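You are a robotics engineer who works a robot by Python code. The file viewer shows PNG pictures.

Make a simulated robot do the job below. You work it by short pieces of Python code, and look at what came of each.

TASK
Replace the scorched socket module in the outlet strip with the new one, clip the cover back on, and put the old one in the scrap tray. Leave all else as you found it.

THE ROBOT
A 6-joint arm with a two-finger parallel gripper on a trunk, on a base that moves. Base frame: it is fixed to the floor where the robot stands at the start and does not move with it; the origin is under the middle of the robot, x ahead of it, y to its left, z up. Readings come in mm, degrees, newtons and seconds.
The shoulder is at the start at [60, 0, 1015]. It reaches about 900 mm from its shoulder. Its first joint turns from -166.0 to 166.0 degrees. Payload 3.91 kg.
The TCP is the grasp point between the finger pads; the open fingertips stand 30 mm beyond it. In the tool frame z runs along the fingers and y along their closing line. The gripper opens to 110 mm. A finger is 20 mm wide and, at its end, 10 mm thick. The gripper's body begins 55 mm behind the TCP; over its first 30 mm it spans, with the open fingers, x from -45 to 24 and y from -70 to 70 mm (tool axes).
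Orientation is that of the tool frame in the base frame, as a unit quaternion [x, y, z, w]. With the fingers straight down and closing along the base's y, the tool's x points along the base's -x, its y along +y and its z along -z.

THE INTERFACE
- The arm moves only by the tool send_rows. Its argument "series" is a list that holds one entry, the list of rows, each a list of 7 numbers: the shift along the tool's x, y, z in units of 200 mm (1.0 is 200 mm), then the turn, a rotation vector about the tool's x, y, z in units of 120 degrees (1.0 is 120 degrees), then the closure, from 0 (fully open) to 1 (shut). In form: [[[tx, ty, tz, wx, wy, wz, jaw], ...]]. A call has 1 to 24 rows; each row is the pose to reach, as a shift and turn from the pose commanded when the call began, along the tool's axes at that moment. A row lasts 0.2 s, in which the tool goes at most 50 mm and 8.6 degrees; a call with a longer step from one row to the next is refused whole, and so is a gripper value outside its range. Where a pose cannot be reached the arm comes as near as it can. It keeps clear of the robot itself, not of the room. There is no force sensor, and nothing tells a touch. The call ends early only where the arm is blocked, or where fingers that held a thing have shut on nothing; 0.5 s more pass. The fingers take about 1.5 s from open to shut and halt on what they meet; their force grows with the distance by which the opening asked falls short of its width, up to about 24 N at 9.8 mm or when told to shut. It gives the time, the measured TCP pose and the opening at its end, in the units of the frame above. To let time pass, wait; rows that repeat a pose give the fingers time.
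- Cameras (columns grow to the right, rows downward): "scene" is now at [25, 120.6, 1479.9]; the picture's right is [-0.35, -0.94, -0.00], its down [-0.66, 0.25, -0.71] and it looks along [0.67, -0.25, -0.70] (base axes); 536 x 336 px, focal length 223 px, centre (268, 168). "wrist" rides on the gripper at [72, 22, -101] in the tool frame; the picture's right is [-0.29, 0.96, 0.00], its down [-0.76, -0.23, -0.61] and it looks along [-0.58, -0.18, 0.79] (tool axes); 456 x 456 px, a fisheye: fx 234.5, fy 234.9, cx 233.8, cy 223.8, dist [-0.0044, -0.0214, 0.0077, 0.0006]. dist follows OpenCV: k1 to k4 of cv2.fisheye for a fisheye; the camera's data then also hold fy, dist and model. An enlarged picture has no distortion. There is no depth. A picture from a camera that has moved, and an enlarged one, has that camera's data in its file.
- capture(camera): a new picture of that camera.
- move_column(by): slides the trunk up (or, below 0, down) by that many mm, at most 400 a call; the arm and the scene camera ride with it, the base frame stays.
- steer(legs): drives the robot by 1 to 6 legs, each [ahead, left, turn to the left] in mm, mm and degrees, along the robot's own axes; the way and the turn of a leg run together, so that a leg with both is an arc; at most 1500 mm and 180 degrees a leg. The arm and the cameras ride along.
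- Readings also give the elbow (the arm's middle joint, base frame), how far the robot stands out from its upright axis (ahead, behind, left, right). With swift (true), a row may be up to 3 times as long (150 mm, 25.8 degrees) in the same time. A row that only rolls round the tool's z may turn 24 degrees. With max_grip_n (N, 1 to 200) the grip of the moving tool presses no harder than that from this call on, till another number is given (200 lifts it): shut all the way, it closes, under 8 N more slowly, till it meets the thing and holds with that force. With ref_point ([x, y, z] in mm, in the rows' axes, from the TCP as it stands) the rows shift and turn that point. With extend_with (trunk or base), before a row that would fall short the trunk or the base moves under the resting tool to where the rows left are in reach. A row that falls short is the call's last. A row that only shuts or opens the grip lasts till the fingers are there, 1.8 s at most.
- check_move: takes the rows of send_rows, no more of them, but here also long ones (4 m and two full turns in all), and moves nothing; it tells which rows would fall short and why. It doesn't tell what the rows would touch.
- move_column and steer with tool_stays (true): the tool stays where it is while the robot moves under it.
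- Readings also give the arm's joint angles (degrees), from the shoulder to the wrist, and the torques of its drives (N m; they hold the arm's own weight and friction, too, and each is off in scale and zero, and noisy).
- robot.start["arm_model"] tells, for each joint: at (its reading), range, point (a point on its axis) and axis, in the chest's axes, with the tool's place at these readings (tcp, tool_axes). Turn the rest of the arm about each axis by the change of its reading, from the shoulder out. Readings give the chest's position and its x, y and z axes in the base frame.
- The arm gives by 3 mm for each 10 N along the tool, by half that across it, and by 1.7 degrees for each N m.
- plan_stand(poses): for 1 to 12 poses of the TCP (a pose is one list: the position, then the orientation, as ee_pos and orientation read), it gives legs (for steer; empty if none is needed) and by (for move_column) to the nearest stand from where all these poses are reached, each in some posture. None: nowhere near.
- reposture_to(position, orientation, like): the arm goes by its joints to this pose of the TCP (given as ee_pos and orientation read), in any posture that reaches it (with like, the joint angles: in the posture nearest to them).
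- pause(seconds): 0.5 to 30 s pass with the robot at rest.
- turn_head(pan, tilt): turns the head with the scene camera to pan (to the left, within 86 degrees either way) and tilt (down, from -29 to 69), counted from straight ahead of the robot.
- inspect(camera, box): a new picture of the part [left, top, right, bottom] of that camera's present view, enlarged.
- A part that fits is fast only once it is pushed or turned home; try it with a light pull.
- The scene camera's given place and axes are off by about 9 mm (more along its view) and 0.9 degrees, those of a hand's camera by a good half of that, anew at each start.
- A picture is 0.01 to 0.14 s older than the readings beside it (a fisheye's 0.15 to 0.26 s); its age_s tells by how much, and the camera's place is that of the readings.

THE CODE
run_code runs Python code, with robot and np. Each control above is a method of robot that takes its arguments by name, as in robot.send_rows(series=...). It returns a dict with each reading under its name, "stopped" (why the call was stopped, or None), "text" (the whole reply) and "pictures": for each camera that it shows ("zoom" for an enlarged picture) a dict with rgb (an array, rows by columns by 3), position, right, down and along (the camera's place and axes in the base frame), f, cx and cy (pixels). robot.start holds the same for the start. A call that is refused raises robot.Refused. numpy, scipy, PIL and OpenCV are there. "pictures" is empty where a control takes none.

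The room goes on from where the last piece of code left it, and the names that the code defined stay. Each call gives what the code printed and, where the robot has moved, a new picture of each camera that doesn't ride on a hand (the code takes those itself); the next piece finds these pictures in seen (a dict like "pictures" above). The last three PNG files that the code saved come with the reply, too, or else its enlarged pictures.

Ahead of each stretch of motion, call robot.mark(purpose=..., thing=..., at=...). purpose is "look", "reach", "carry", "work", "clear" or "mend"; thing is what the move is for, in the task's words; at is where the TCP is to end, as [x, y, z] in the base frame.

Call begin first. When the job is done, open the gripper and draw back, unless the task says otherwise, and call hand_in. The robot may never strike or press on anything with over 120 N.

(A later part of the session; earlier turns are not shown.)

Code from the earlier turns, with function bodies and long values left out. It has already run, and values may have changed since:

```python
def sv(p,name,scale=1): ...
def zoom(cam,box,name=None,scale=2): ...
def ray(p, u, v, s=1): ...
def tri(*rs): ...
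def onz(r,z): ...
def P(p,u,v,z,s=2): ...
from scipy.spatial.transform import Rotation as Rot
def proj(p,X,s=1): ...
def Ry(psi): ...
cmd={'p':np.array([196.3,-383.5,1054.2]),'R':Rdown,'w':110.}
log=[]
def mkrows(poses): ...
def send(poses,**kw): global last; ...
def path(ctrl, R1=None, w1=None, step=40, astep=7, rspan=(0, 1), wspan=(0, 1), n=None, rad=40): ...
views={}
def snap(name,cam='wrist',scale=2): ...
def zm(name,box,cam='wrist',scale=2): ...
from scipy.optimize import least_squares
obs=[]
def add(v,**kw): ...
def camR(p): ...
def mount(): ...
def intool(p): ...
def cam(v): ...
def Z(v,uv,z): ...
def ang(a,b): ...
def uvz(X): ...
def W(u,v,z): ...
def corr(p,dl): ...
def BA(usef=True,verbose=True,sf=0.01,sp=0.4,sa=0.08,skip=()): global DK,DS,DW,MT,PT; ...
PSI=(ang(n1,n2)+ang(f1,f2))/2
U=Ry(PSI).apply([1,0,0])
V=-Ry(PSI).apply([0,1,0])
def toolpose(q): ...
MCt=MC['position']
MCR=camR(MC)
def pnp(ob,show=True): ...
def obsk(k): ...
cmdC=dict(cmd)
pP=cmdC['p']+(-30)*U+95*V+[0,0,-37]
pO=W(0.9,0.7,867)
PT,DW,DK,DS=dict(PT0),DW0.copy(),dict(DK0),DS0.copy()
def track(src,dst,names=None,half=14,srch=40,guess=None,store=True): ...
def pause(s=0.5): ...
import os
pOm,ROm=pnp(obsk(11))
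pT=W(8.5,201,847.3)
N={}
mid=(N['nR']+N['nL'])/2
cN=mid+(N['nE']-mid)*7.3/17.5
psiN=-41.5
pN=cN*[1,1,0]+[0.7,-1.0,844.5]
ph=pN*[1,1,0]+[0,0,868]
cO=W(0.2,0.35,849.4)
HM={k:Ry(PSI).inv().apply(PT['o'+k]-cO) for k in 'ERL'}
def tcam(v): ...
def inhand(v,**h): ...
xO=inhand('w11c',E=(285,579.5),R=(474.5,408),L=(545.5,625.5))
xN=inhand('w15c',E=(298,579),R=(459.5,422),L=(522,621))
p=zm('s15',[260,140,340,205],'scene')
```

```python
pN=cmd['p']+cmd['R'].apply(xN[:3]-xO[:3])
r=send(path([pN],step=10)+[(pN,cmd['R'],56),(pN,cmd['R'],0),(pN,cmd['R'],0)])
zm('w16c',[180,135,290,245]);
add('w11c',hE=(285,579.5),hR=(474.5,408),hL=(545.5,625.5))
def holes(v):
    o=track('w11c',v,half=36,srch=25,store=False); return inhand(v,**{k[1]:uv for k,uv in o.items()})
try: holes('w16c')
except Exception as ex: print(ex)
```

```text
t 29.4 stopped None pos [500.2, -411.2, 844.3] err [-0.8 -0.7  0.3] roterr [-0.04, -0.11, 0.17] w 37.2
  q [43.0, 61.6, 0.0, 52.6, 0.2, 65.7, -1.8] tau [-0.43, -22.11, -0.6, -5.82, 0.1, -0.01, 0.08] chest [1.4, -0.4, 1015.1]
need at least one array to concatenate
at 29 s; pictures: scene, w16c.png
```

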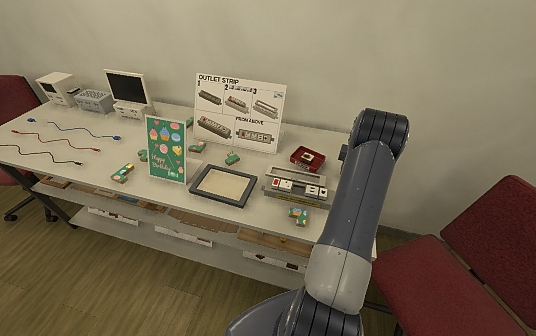

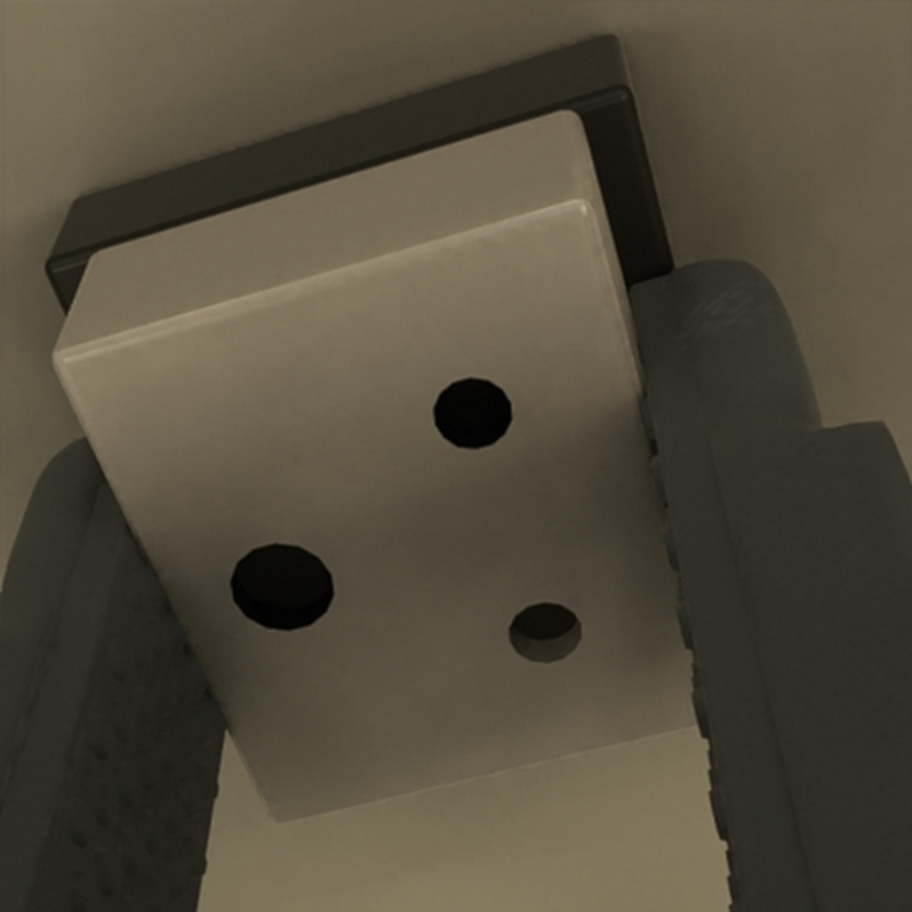

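```python
add('w16c',hE=(282,586.5),hR=(472.5,413),hL=(545.5,632.5))
xH=inhand('w16c',E=(282,586.5),R=(472.5,413),L=(545.5,632.5))
def holes(v):
    o=track('w16c',v,half=36,srch=40,store=False); return inhand(v,**{k[1]:uv for k,uv in o.items()})
RO=Ry(PSI+0.1)
pI=pO+RO.apply(xO[:3]-xH[:3])-0.5*V
robot.mark(purpose='carry',thing='new socket module',at=pI.round().tolist())
ph=pI+[0,0,17]
pp=path([pN*[1,1,0]+[0,0,915],pI*[1,1,0]+[0,0,924],ph],RO,rspan=(0.06,0.8),step=30,astep=8.2,rad=30); print(len(pp))
r=send(pp+[(ph,RO,0)]*3)
snap('w17'); zm('w17c',[180,135,290,245]); zm('w17a',[150,110,320,280]); zm('w17b',[95,0,255,160]); holes('w17c');
```

```text
w16c module top centre in tool [1.2, -0.37, 14.83, -0.13] res [ 0.1  0.2  0.1 -0.2 -0.2 -0. ]
18
t 33.7 stopped None pos [478.7, -173.0, 882.6] err [-1.5  1.1  0.1] roterr [0.15, -0.05, 0.14] w 37.2
  q [22.6, 38.8, 0.0, 88.8, 0.3, 52.3, -77.5] tau [-0.69, -16.74, -0.35, -5.21, 0.11, 0.08, 0.1] chest [0.1, 0.4, 1014.9]
w17c module top centre in tool [1.27, -0.35, 14.73, -0.09] res [-0.2  0.4  0.4  0.  -0.2 -0.4]
at 34 s; pictures: scene, w17c.png, w17a.png, w17b.png
```

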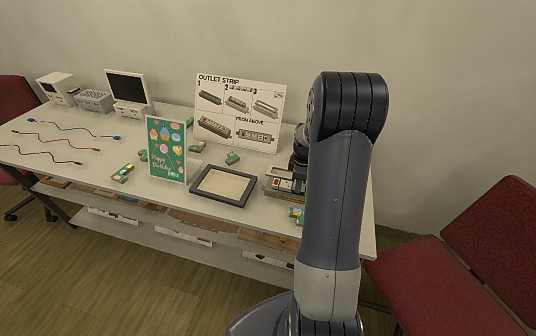

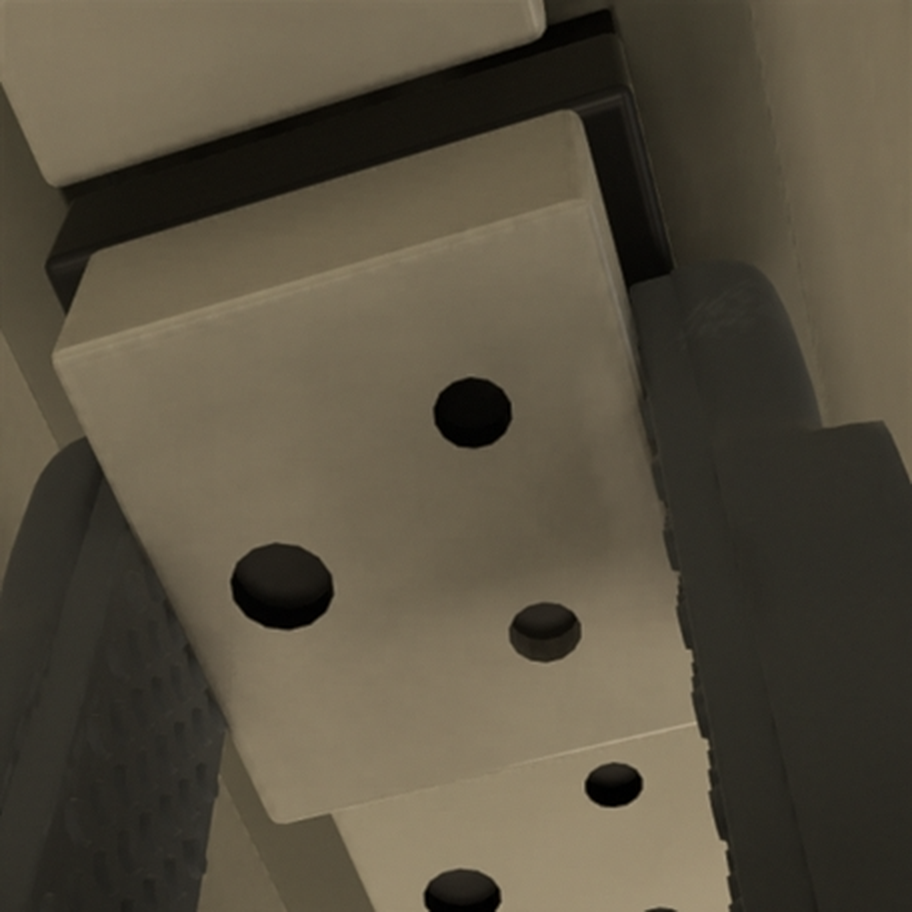

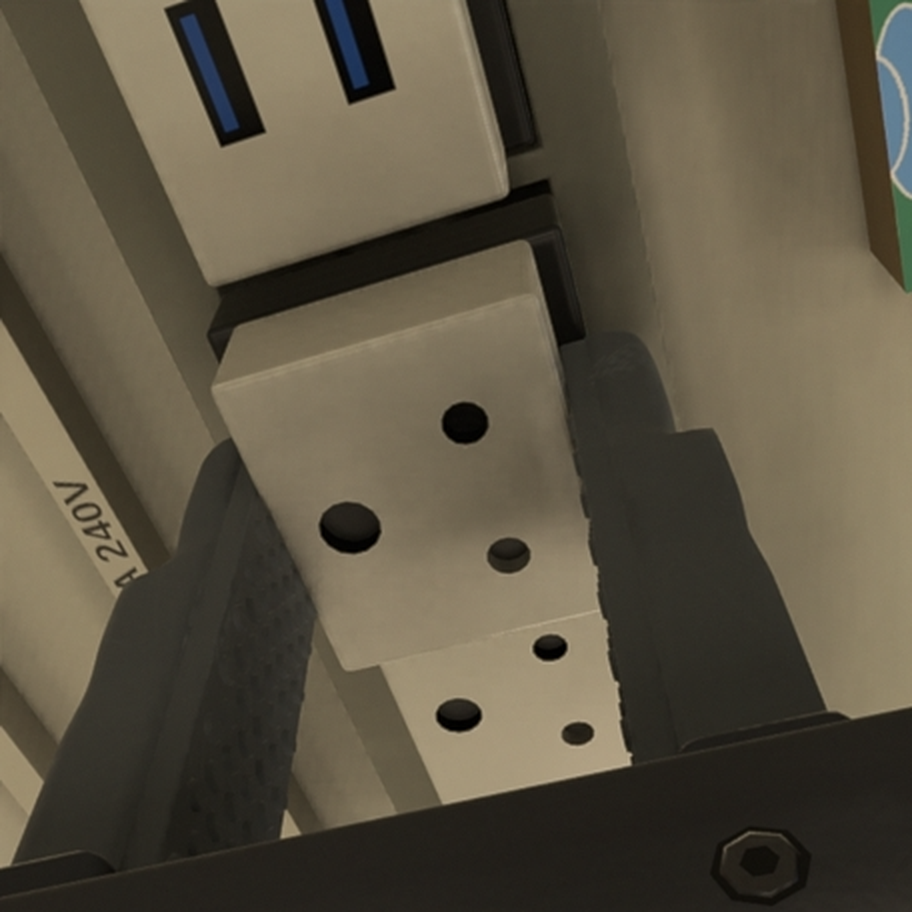

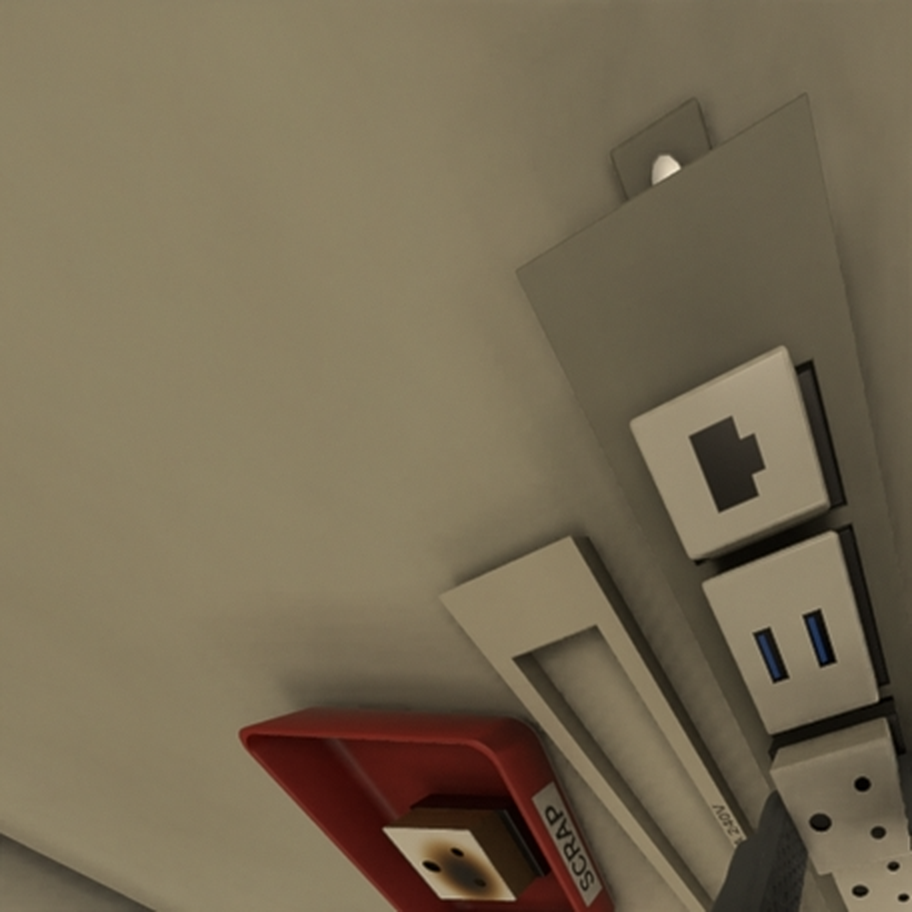

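```python
add('w17a',aR=(550,647),aE=(459,715),aL=(577.5,733.5),u1=(164,9),u2=(221.5,147),u3=(396.5,89.5))
add('w17c',aR=(613.5,785))
add('w17b',rj1=(688.5,436.5),rj2=(719,513.5),rj3=(759,496),rj4=(766,468.5),rj5=(754.5,433.5),rj6=(731.5,415.5),btn=(806,93),btf=(516,271),u4=(821,609),u1=(753,633))
p,R=pnp(obsk(17))
xH=inhand('w17c',E=(282,586.2),R=(472.5,412.6),L=(545.3,632))
print('module top centre',np.round(uvz(p+R.apply(xH[:3])),2).tolist(),'old',np.round(uvz(pOm+ROm.apply(xO[:3])),2).tolist())
zb=(p+R.apply(xH[:3]))[2]-30.8
print('foot corner',uvz(Z('w17c',(616,31),zb)),'flange top corner',uvz(Z('w17c',(632,86),zb+12.5)),uvz(Z('w17c',(45,263),zb+12.5)),'pocket corner',uvz(Z('w17c',(611,8),831.1)),uvz(Z('w11c',(638,73),831.1)), 'old flange',uvz(Z('w11c',(632,83),831.1)))
```

```text
tool uvz [-0.36, -0.9, 882.07] rot about u,v,z [0.09, 0.37, 0.02] cmd uvz [0.48, 0.21, 882.45] rms 0.41
w17c module top centre in tool [1.19, -0.38, 14.9, -0.13] res [ 0.1  0.1  0.  -0.1 -0.2  0. ]
module top centre [0.74, -0.49, 867.17] old [0.32, 0.35, 849.6]
foot corner [ 22.6 -23.2 836.4] flange top corner [ 22.5 -23.4 848.9] [ 22.5  22.2 848.9] pocket corner [ 22.7 -23.2 831.1] [ 22.8 -23.3 831.1] old flange [ 22.2 -22.7 831.1]
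at 34 s; pictures: none, as the robot has not moved
```

```python
pI=pI-0.35*U+0.72*V
robot.mark(purpose='work',thing='new socket module',at=pI.round().tolist())
r=send([(pI+[0,0,h],RO,0) for h in (16,14.5,13,11.5,10,8,6)])
if r['ee_pos'][2]-cmd['p'][2]<2.5:
    r=send([(pI+[0,0,h],RO,0) for h in (3.5,1,-1,-2,-2,-2)])
k=len(log)
zm(f'w{k}c',[180,135,290,245]); zm(f'w{k}a',[150,110,320,280]); zm(f'w{k}b',[95,0,255,160]); 
def state(k):
    x=holes(f'w{k}c')
    track('w11a',f'w{k}a',names=['u1','u2','u3','aR'],srch=20); track('w11b',f'w{k}b',srch=16); print([o[1] for o in obsk(k)]); p,R=pnp(obsk(k))
    print('module top centre',np.round(uvz(p+R.apply(x[:3])),2).tolist())
state(k)
```

```text
t 35.6 stopped None pos [479.3, -174.1, 872.9] err [-1.7  0.1  1.4] roterr [0.1, 0.05, -0.02] w 37.2
  q [22.5, 40.1, 0.0, 88.8, 0.2, 51.2, -77.4] tau [-0.84, -14.46, 0.19, -4.82, 0.21, -0.44, 0.01] chest [-0.2, 0.4, 1014.9]
t 36.8 stopped None pos [479.3, -173.4, 868.2] err [-1.7  0.8  4.7] roterr [0.15, -0.05, -0.02] w 37.2
  q [22.5, 40.7, 0.0, 89.0, 0.2, 50.3, -77.4] tau [-0.73, -12.66, -0.68, -3.95, 0.19, -0.65, 0.02] chest [0.7, -0.2, 1015.3]
w19c module top centre in tool [1.27, -0.34, 14.75, -0.08] res [-0.2  0.3  0.3  0.  -0.2 -0.4]
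['aR', 'u1', 'u2', 'u3', 'rj1', 'rj2', 'rj3', 'rj4', 'rj5', 'rj6', 'btf', 'u4', 'u1']
tool uvz [-0.53, 0.04, 867.37] rot about u,v,z [-0.15, 0.23, -0.01] cmd uvz [0.13, 0.93, 863.45] rms 0.77
module top centre [0.68, 0.34, 852.61]
at 37 s; pictures: scene, w19c.png, w19a.png, w19b.png
```

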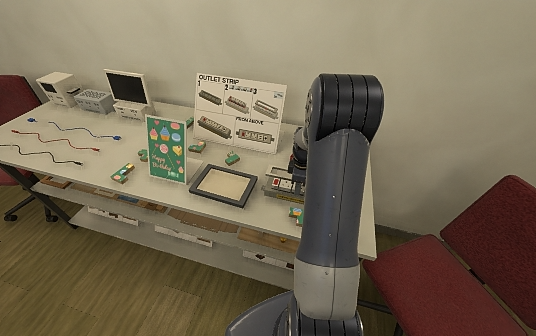

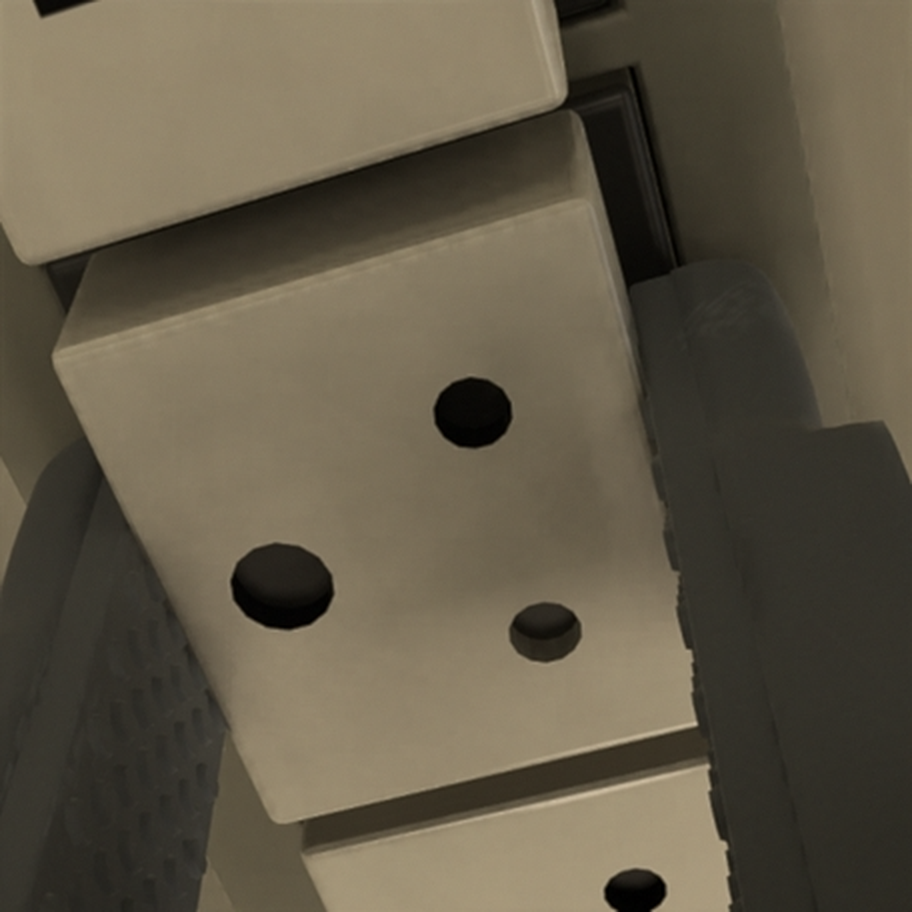

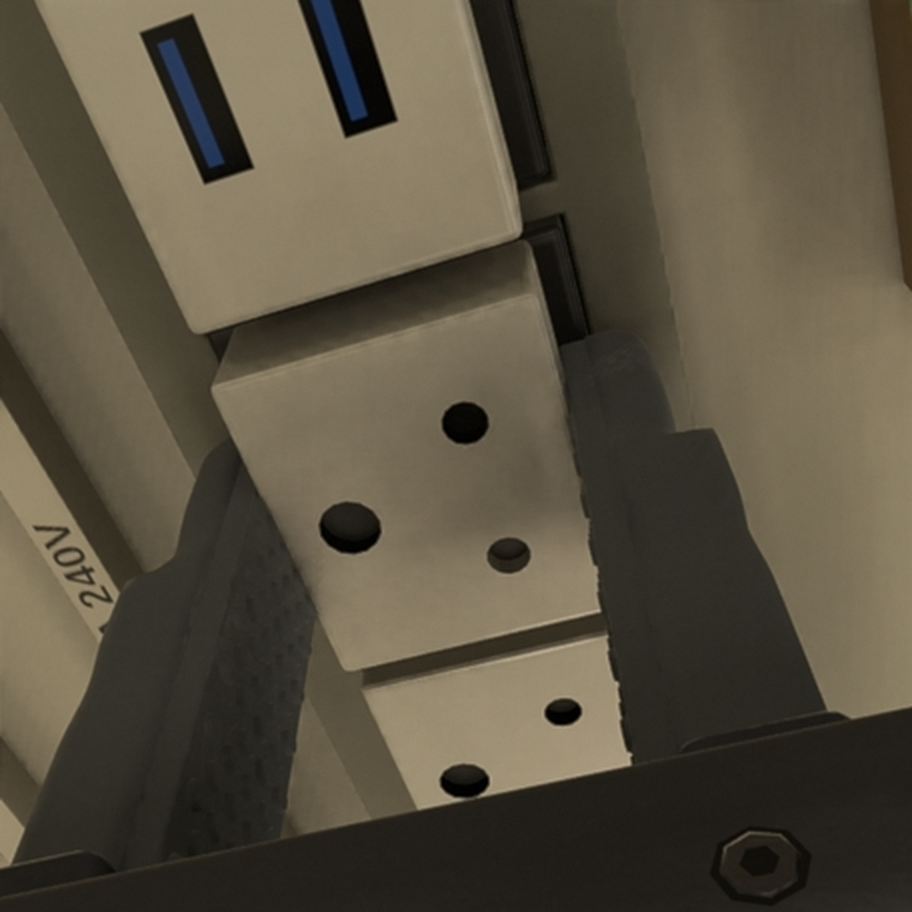

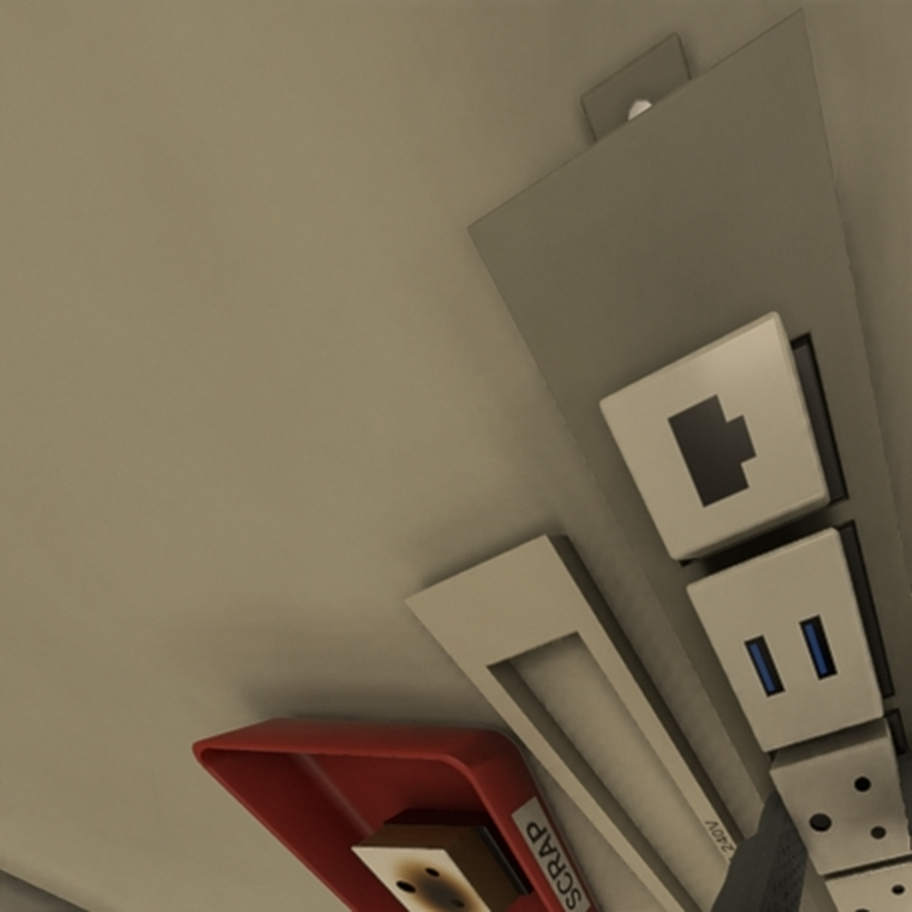

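```python
r=send([(pI+[0,0,h],RO,0) for h in (-3.5,-5,-6.5,-8,-8,-8,-8)])
k=len(log)
zm(f'w{k}b',[95,0,255,160]);os.remove(f'w{k}b.png'); zm(f'w{k}c',[180,135,290,245]); zm(f'w{k}a',[150,110,320,280]); state(k)
```

```text
t 38.3 stopped None pos [479.5, -172.7, 866.4] err [-1.5  1.5  8.9] roterr [0.05, -0.1, -0.02] w 37.2
  q [22.5, 41.0, 0.0, 88.9, 0.1, 50.1, -77.3] tau [-1.2, -8.91, -0.18, -2.31, 0.19, -0.81, 0.09] chest [0.2, -0.0, 1015.4]
w20c module top centre in tool [1.26, -0.34, 14.75, -0.08] res [-0.2  0.4  0.3  0.  -0.2 -0.4]
['aR', 'u1', 'u2', 'u3', 'rj1', 'rj2', 'rj3', 'rj4', 'rj5', 'rj6', 'btf', 'u4', 'u1']
tool uvz [-0.6, -0.0, 864.72] rot about u,v,z [-0.09, 0.16, -0.0] cmd uvz [0.13, 0.93, 857.45] rms 0.79
module top centre [0.63, 0.31, 849.97]
at 38 s; pictures: scene, w20c.png, w20a.png
```

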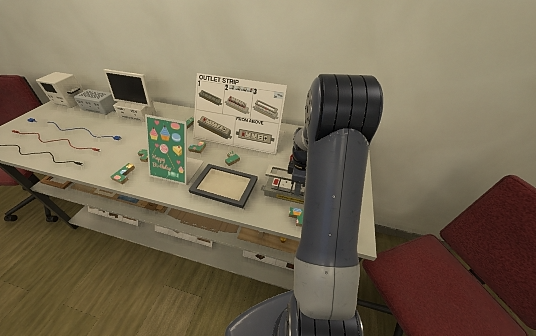

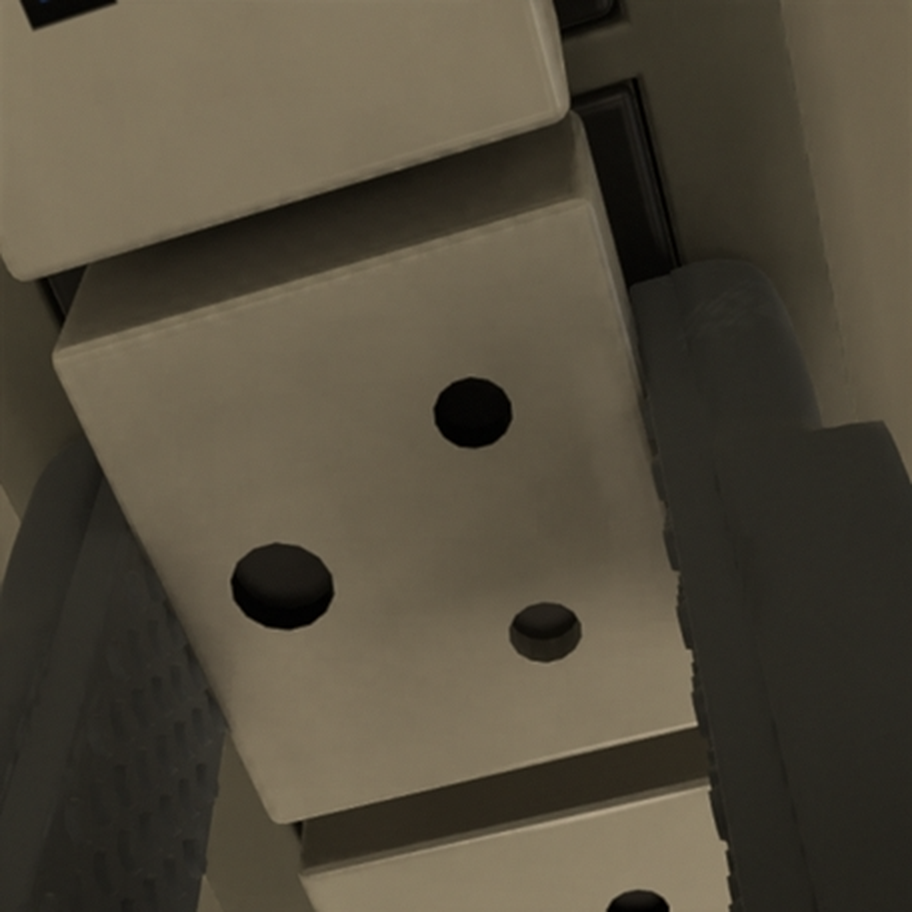

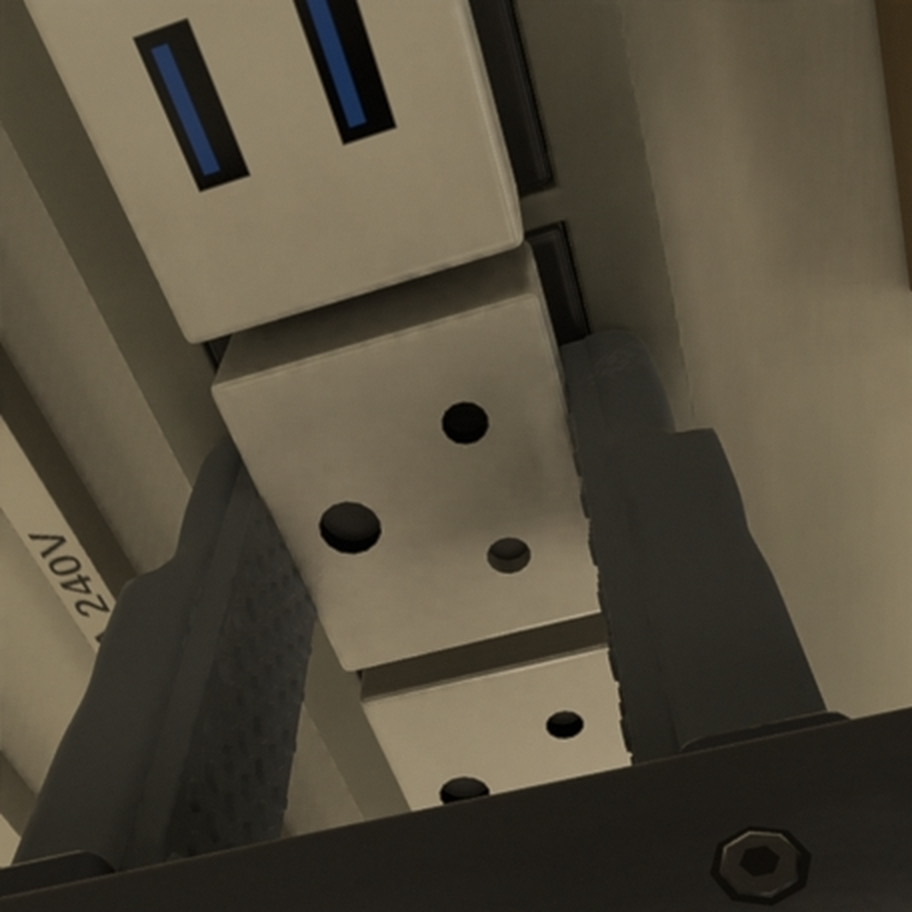

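```python
def shots(show=True):
    k=len(log)
    zm(f'w{k}b',[95,0,255,160]); zm(f'w{k}c',[180,135,290,245]); zm(f'w{k}a',[150,110,320,280]); os.remove(f'w{k}b.png'); os.remove(f'w{k}a.png')
    if not show: os.remove(f'w{k}c.png')
    return k
r=send([(pI+[0,0,h],RO,0) for h in (-10,-11.5,-11.5,-11.5)])
state(shots(False))
r=send([(pI+[0,0,h],RO,0) for h in (-6,-1,1,2,2,2)])
state(shots())
```

```text
t 39.2 stopped None pos [479.5, -172.7, 866.4] err [-1.5  1.5 12.4] roterr [0.05, -0.1, -0.02] w 37.2
  q [22.5, 41.1, 0.0, 88.8, 0.1, 50.1, -77.3] tau [-0.91, -5.16, -0.04, -0.33, 0.19, -1.14, 0.08] chest [-0.6, -0.5, 1015.5]
w21c module top centre in tool [1.26, -0.34, 14.75, -0.08] res [-0.2  0.4  0.3  0.  -0.2 -0.4]
['aR', 'u1', 'u2', 'u3', 'rj1', 'rj2', 'rj3', 'rj4', 'rj5', 'rj6', 'btf', 'u4', 'u1']
tool uvz [-0.61, -0.01, 864.72] rot about u,v,z [-0.07, 0.13, 0.0] cmd uvz [0.13, 0.93, 853.95] rms 0.78
module top centre [0.62, 0.31, 849.96]
t 40.5 stopped None pos [479.5, -172.7, 866.4] err [-1.5  1.5 -1.1] roterr [0.05, 0.15, -0.12] w 37.2
  q [22.5, 40.8, 0.0, 89.1, 0.1, 50.1, -77.3] tau [-1.12, -18.2, -0.49, -7.23, 0.22, -0.4, 0.04] chest [1.6, 0.7, 1015.0]
w22c module top centre in tool [1.27, -0.34, 14.73, -0.08] res [-0.2  0.3  0.3  0.  -0.2 -0.4]
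['aR', 'u1', 'u2', 'u3', 'rj1', 'rj2', 'rj3', 'rj4', 'rj5', 'rj6', 'btf', 'u4', 'u1']
tool uvz [-0.62, 0.03, 864.75] rot about u,v,z [-0.15, 0.11, -0.0] cmd uvz [0.13, 0.93, 867.45] rms 0.79
module top centre [0.62, 0.33, 850.02]
at 41 s; pictures: scene, w22c.png
```

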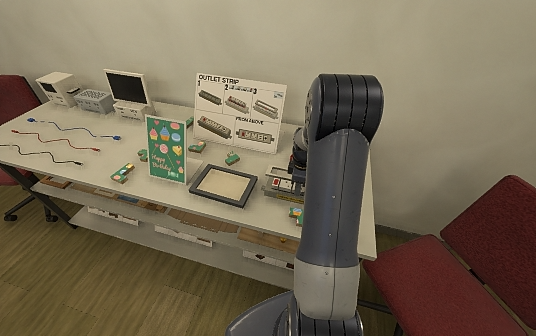

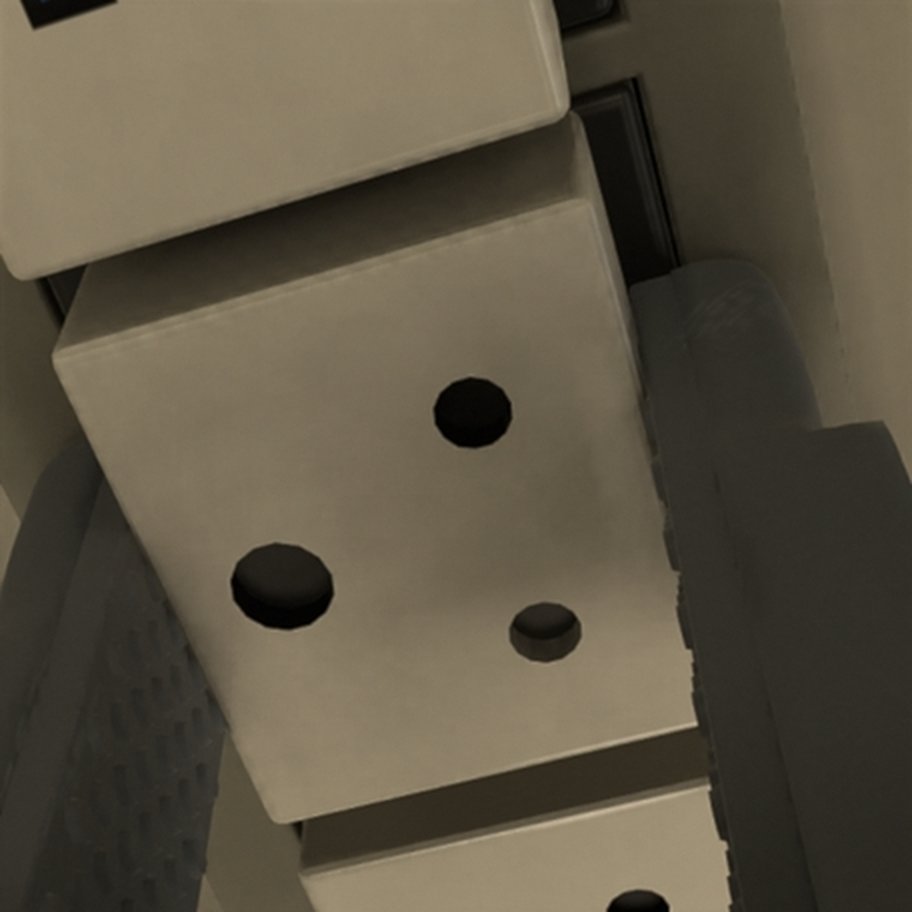

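```python
robot.mark(purpose='clear',thing='new socket module',at=(pI+[0,0,30]).round().tolist())
r=send([(pI+[0,0,1],RO,45),(pI+[0,0,1],RO,54)])
robot.mark(purpose='reach',thing='cover of the outlet strip',at=pP.round().tolist())
r=send(path([pI*[1,1,0]+[0,0,906],pP*[1,1,0]+[0,0,906],pP],w1=72,wspan=(0.0,0.3),step=25,rad=22)+[(pP,cmd['R'],72)]*3)
k=len(log); print(k)
zm(f'w{k}c',[335,75,455,205]); zm(f'w{k}a',[150,110,320,280]); zm(f'w{k}b',[95,0,255,160]);
```

```text
t 41.5 stopped None pos [480.2, -174.1, 867.4] err [-0.8  0.1  0.9] roterr [0.0, 0.0, -0.02] w 54.1
  q [22.5, 40.8, 0.0, 89.0, 0.0, 50.2, -77.3] tau [-1.24, -16.36, -0.38, -3.92, 0.08, -0.02, 0.15] chest [1.6, 0.8, 1015.1]
t 44.2 stopped None pos [571.9, -208.8, 831.2] err [-0.4  0.6  2.2] roterr [-0.05, 0.1, -0.12] w 73.0
  q [22.2, 56.2, 0.0, 66.6, -0.1, 57.2, -76.9] tau [-0.73, -19.03, -0.26, -4.27, 0.27, 0.23, 0.05] chest [1.7, 0.7, 1015.1]
24
at 44 s; pictures: scene, w24c.png, w24a.png, w24b.png
```

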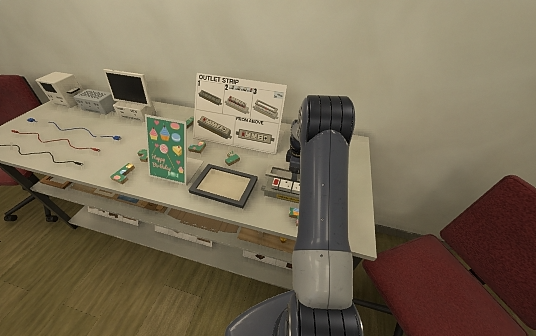

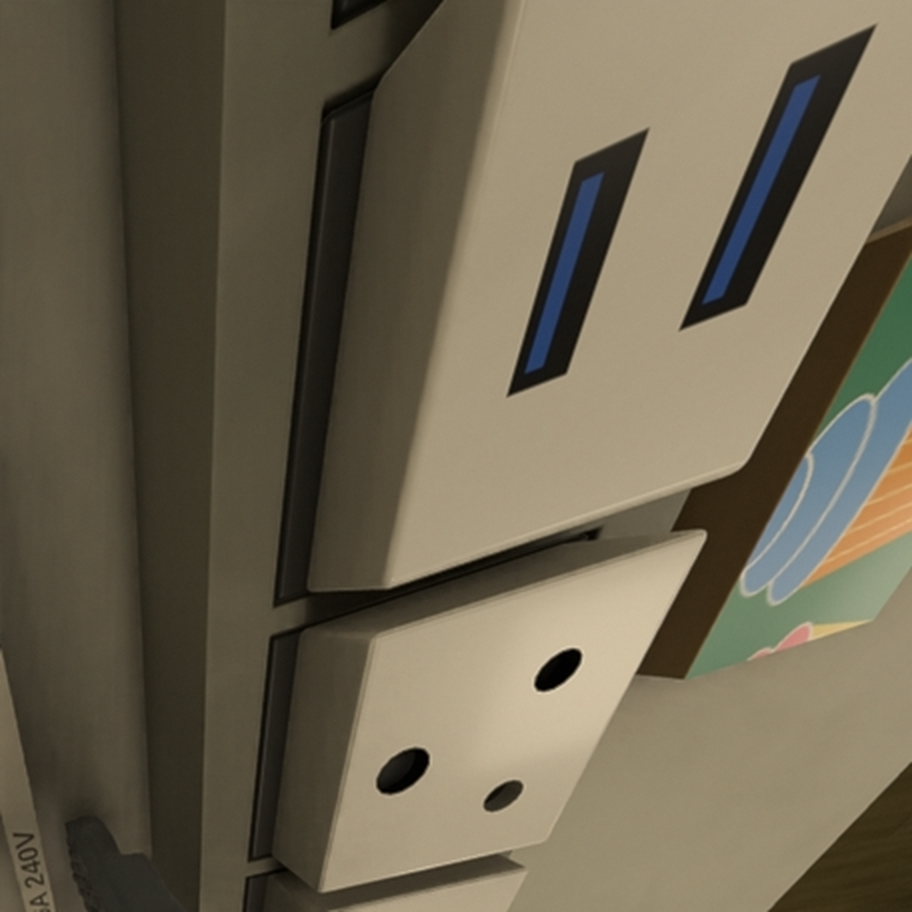

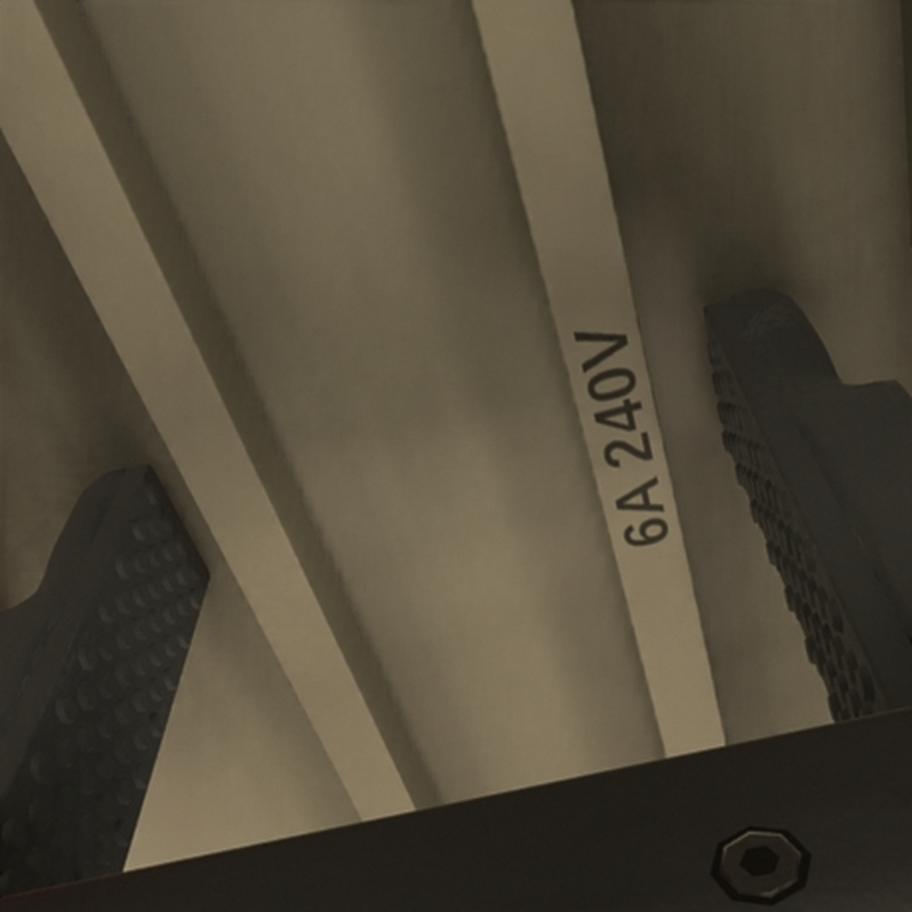

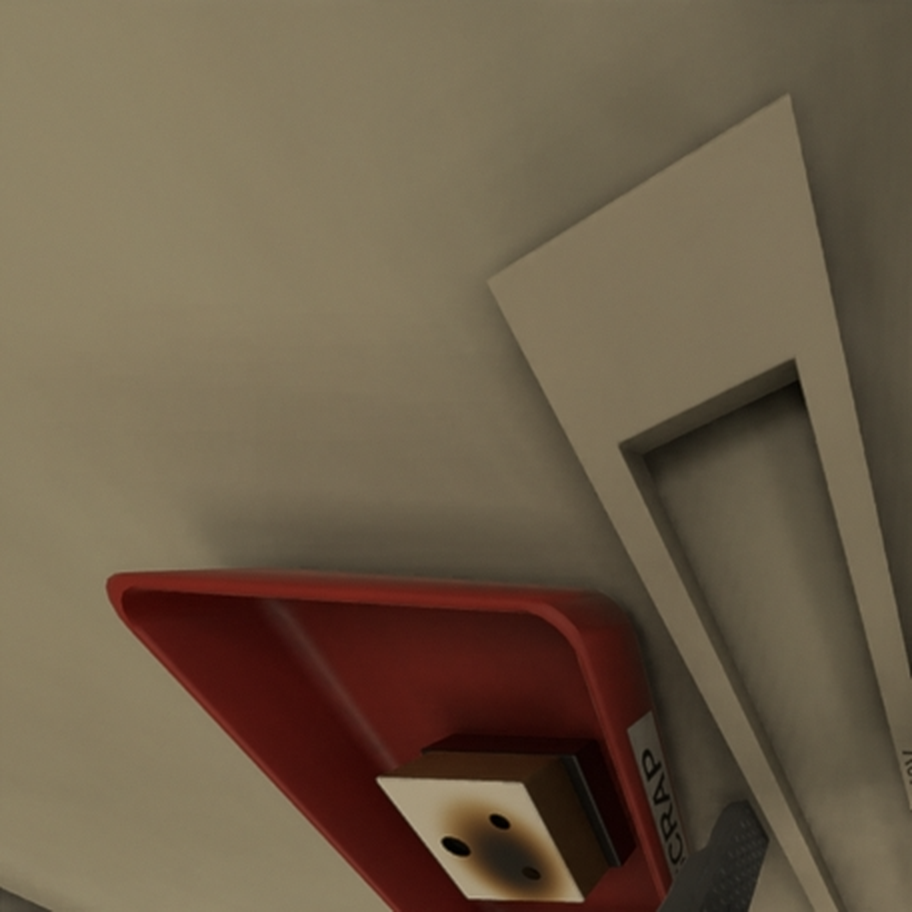

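```python
r=send([(pP,cmd['R'],0)])
assert 55<r['width']<59
pK=cmdC['p']+0.5*U
robot.mark(purpose='carry',thing='cover of the outlet strip',at=pK.round().tolist())
ph=pK+[0,0,22]
r=send(path([pP*[1,1,0]+[0,0,906],pK*[1,1,0]+[0,0,906],ph],step=20,rad=25)+[(ph,cmd['R'],0)]*3)
k=len(log); print(k)
p=zm('s26',[250,160,316,205],'scene'); p['scene']=True
zm(f'w{k}a',[150,110,320,280]); zm(f'w{k}b',[95,0,255,160]);
```

```text
t 45.3 stopped None pos [570.8, -208.5, 828.6] err [-1.5  0.9 -0.4] roterr [-0.15, 0.05, -0.02] w 57.0
  q [22.1, 56.1, 0.0, 66.8, -0.1, 57.1, -76.8] tau [-0.94, -19.32, -0.06, -3.91, 0.32, 0.11, 0.06] chest [1.8, 0.7, 1015.1]
t 48.2 stopped None pos [476.3, -179.0, 887.4] err [-0.8  0.3 -0.6] roterr [-0.15, 0.05, -0.02] w 57.0
  q [23.2, 38.3, 0.0, 88.6, -0.1, 53.1, -77.9] tau [-0.57, -15.89, -0.07, -4.8, 0.11, 0.11, 0.07] chest [1.6, 0.8, 1015.1]
26
at 48 s; pictures: scene, s26.png, w26a.png, w26b.png
```

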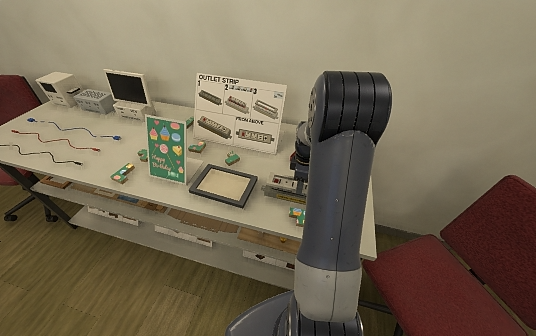

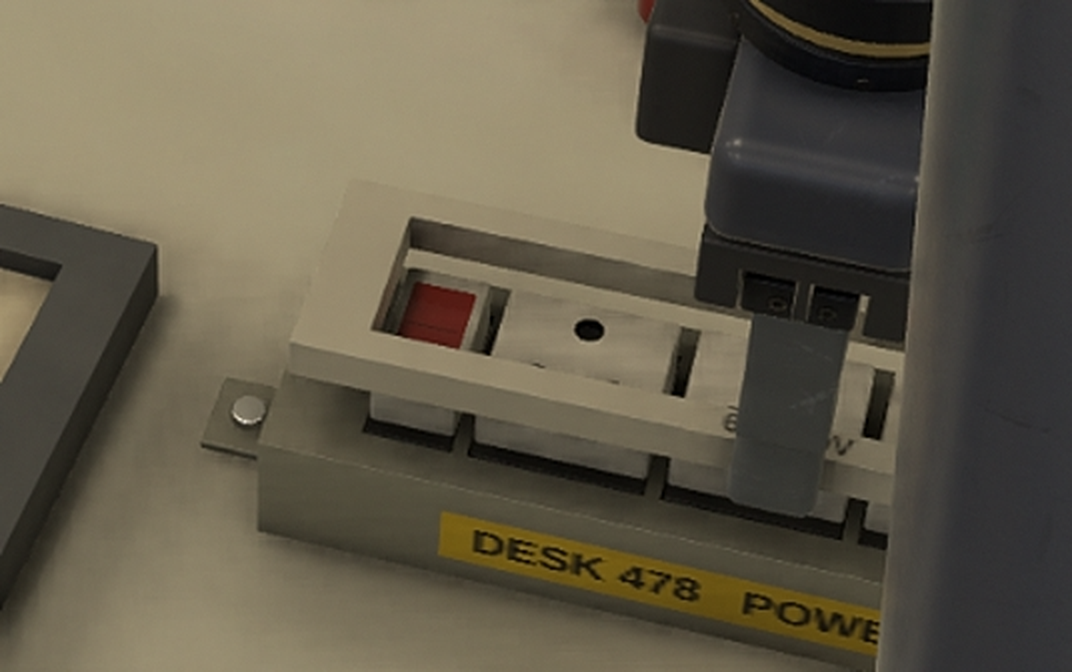

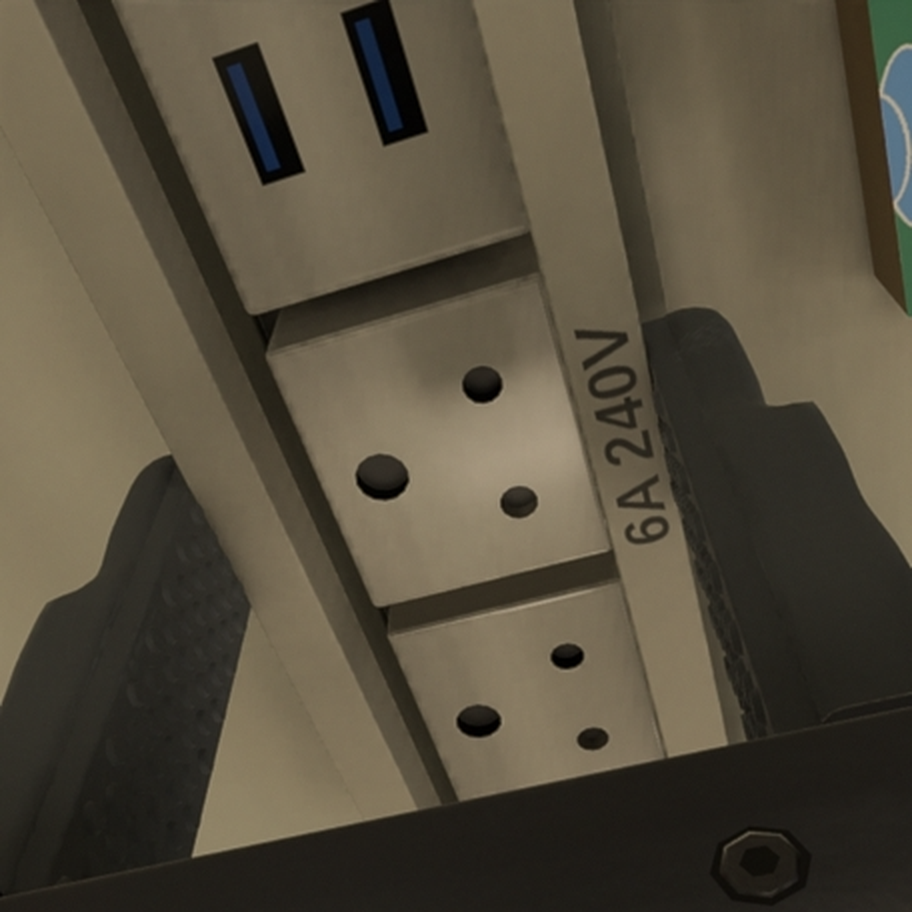

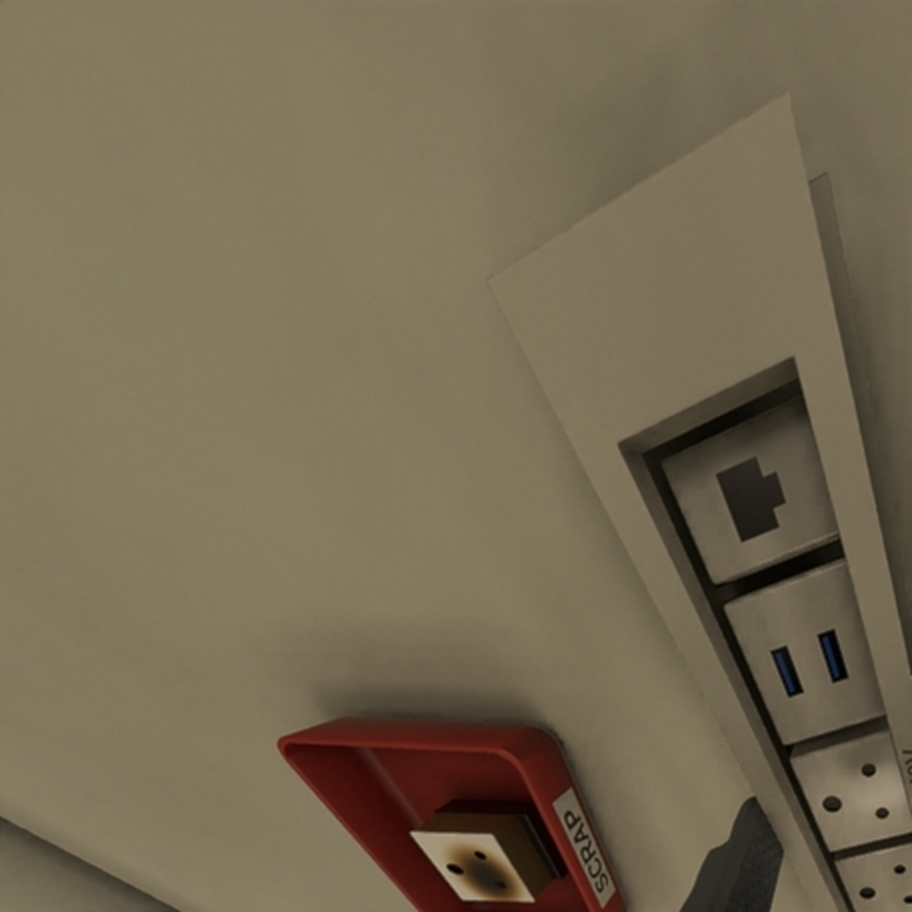

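```python
add('w26a',aR=(567,656),aE=(479,721),aL=(593,739),u1=(212.5,58),u2=(263,186),u3=(428.5,131))
add('w26b',rj1=(715,475),rj2=(742,542),rj3=(779.5,526),rj4=(786,502),rj5=(776,472),rj6=(755.5,457),btn=(828,171),u4=(834.5,628.5),u1=(770,651))
p26,R26=pnp(obsk(26))
print('new module holes',[uvz(Z('w26a',q,849.4)) for q in [(382.5,476.5),(482.5,384.5),(519,502)]])
add('w5a',t1=(602,346),t2=(645,520))
tt=track('w5a','w26a',names=['t1','t2'],half=18,srch=8,store=False); print(tt)
CV={'cn':Z('w5b',(789,81),843.4),'cf':Z('w5b',(484,271),843.4),'wn':Z('w5b',(794.5,351),843.4),'wf':Z('w5b',(616,437.5),843.4),'t1':Z('w5a',(602,346),843.4),'t2':Z('w5a',(645,520),843.4)}
print({k:uvz(v) for k,v in CV.items()})
cc=W(5,0.35,843.4)
def coverfit(ob):
    def f(x):
        Rr=Rot.from_rotvec(np.radians(x[3]*U+x[4]*V+[0,0,x[5]])); t=x[0]*U+x[1]*V+[0,0,x[2]]
        return np.concatenate([proj(cam(v),cc+t+Rr.apply(CV[k]-cc),2)-uv for v,k,uv in ob]+[x[3:5]/0.3])
    s=least_squares(f,np.zeros(6)); print('cover offset u,v,z, rot',np.round(s.x,2).tolist(),'res',s.fun); return s.x
xc=coverfit([('w26b','cn',(789,91)),('w26b','cf',(486.5,279)),('w26b','wn',(794.5,356)),('w26b','wf',(617.5,442.5)),('w26a','t1',tt['t1']),('w26a','t2',tt['t2'])])
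```

```text
tool uvz [5.8, 0.61, 886.98] rot about u,v,z [0.26, 0.0, -0.02] cmd uvz [6.51, 0.74, 888.03] rms 0.58
new module holes [array([  0.3,  10.6, 849.4]), array([  9.9,  -6.9, 849.4]), array([ -9.4,  -6.9, 849.4])]
{'t1': array([602.9, 347.6]), 't2': array([645.6, 521.4])}
{'cn': array([127.9, -28.6, 843.4]), 'cf': array([128. ,  29.2, 843.4]), 'wn': array([103.8, -19.5, 843.4]), 'wf': array([103.9,  20.2, 843.4]), 't1': array([ 17.4, -23.9, 843.4]), 't2': array([ -7.5, -24.3, 843.4])}
cover offset u,v,z, rot [0.29, 0.68, 21.92, 0.2, -0.09, 0.16] res [-0.5 -0.2  0.6 -0.2 -0.1  0.2  0.2 -0.2 -0.4  0.5  0.3 -0.3  0.7 -0.3]
at 48 s; pictures: none, as the robot has not moved
```

```python
pK=pK-0.3*U-0.55*V; RK=Ry(PSI+0.1-0.14)
robot.mark(purpose='work',thing='cover of the outlet strip',at=pK.round().tolist())
r=send([(pK+[0,0,h],RK,0) for h in (20.5,18.5,16.5,14.5,12,9)])
if r['ee_pos'][2]-cmd['p'][2]<2.8:
    r=send([(pK+[0,0,h],RK,0) for h in (6,3,0.5,-2,-4,-6,-8,-8,-8)])
def cstate():
    k=len(log); a_,b_=f'w{k}a',f'w{k}b'
    zm(a_,[150,110,320,280]); zm(b_,[95,0,255,160])
    track('w5a',a_,names=['u1','u2','u3','u4','aR'],srch=20); track('w5b',b_,names=['rj1','rj2','rj3','rj4','rj5','rj6'],srch=8); print([o[1] for o in obsk(k)]); pnp(obsk(k))
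    tt=track('w5a',a_,names=['t1','t2'],half=18,srch=8,store=False); print(tt); return tt
tt=cstate()
```

```text
t 49.7 stopped None pos [476.2, -177.9, 874.7] err [-0.6  0.9 -0.3] roterr [-0.15, 0.05, 0.12] w 57.0
  q [23.1, 39.6, 0.0, 89.2, -0.1, 51.2, -77.7] tau [-0.87, -16.81, -0.15, -4.83, 0.08, -0.04, 0.1] chest [1.6, 0.8, 1015.1]
t 51.6 stopped None pos [475.5, -179.1, 865.7] err [-1.3 -0.3  7.7] roterr [-0.15, 0.05, 0.12] w 57.0
  q [23.1, 40.8, 0.0, 89.3, -0.1, 49.9, -77.8] tau [-0.84, -8.84, 0.11, -0.65, 0.25, -0.56, 0.06] chest [-0.9, -0.1, 1014.8]
['aR', 'u1', 'u2', 'u3', 'u4', 'rj1', 'rj2', 'rj3', 'rj4', 'rj5', 'rj6']
tool uvz [5.37, -0.14, 865.11] rot about u,v,z [0.03, -0.1, -0.06] cmd uvz [6.21, 0.19, 858.03] rms 0.39
{'t1': array([602.6, 347.6]), 't2': array([645.5, 521.4])}
at 52 s; pictures: scene, w28a.png, w28b.png
```

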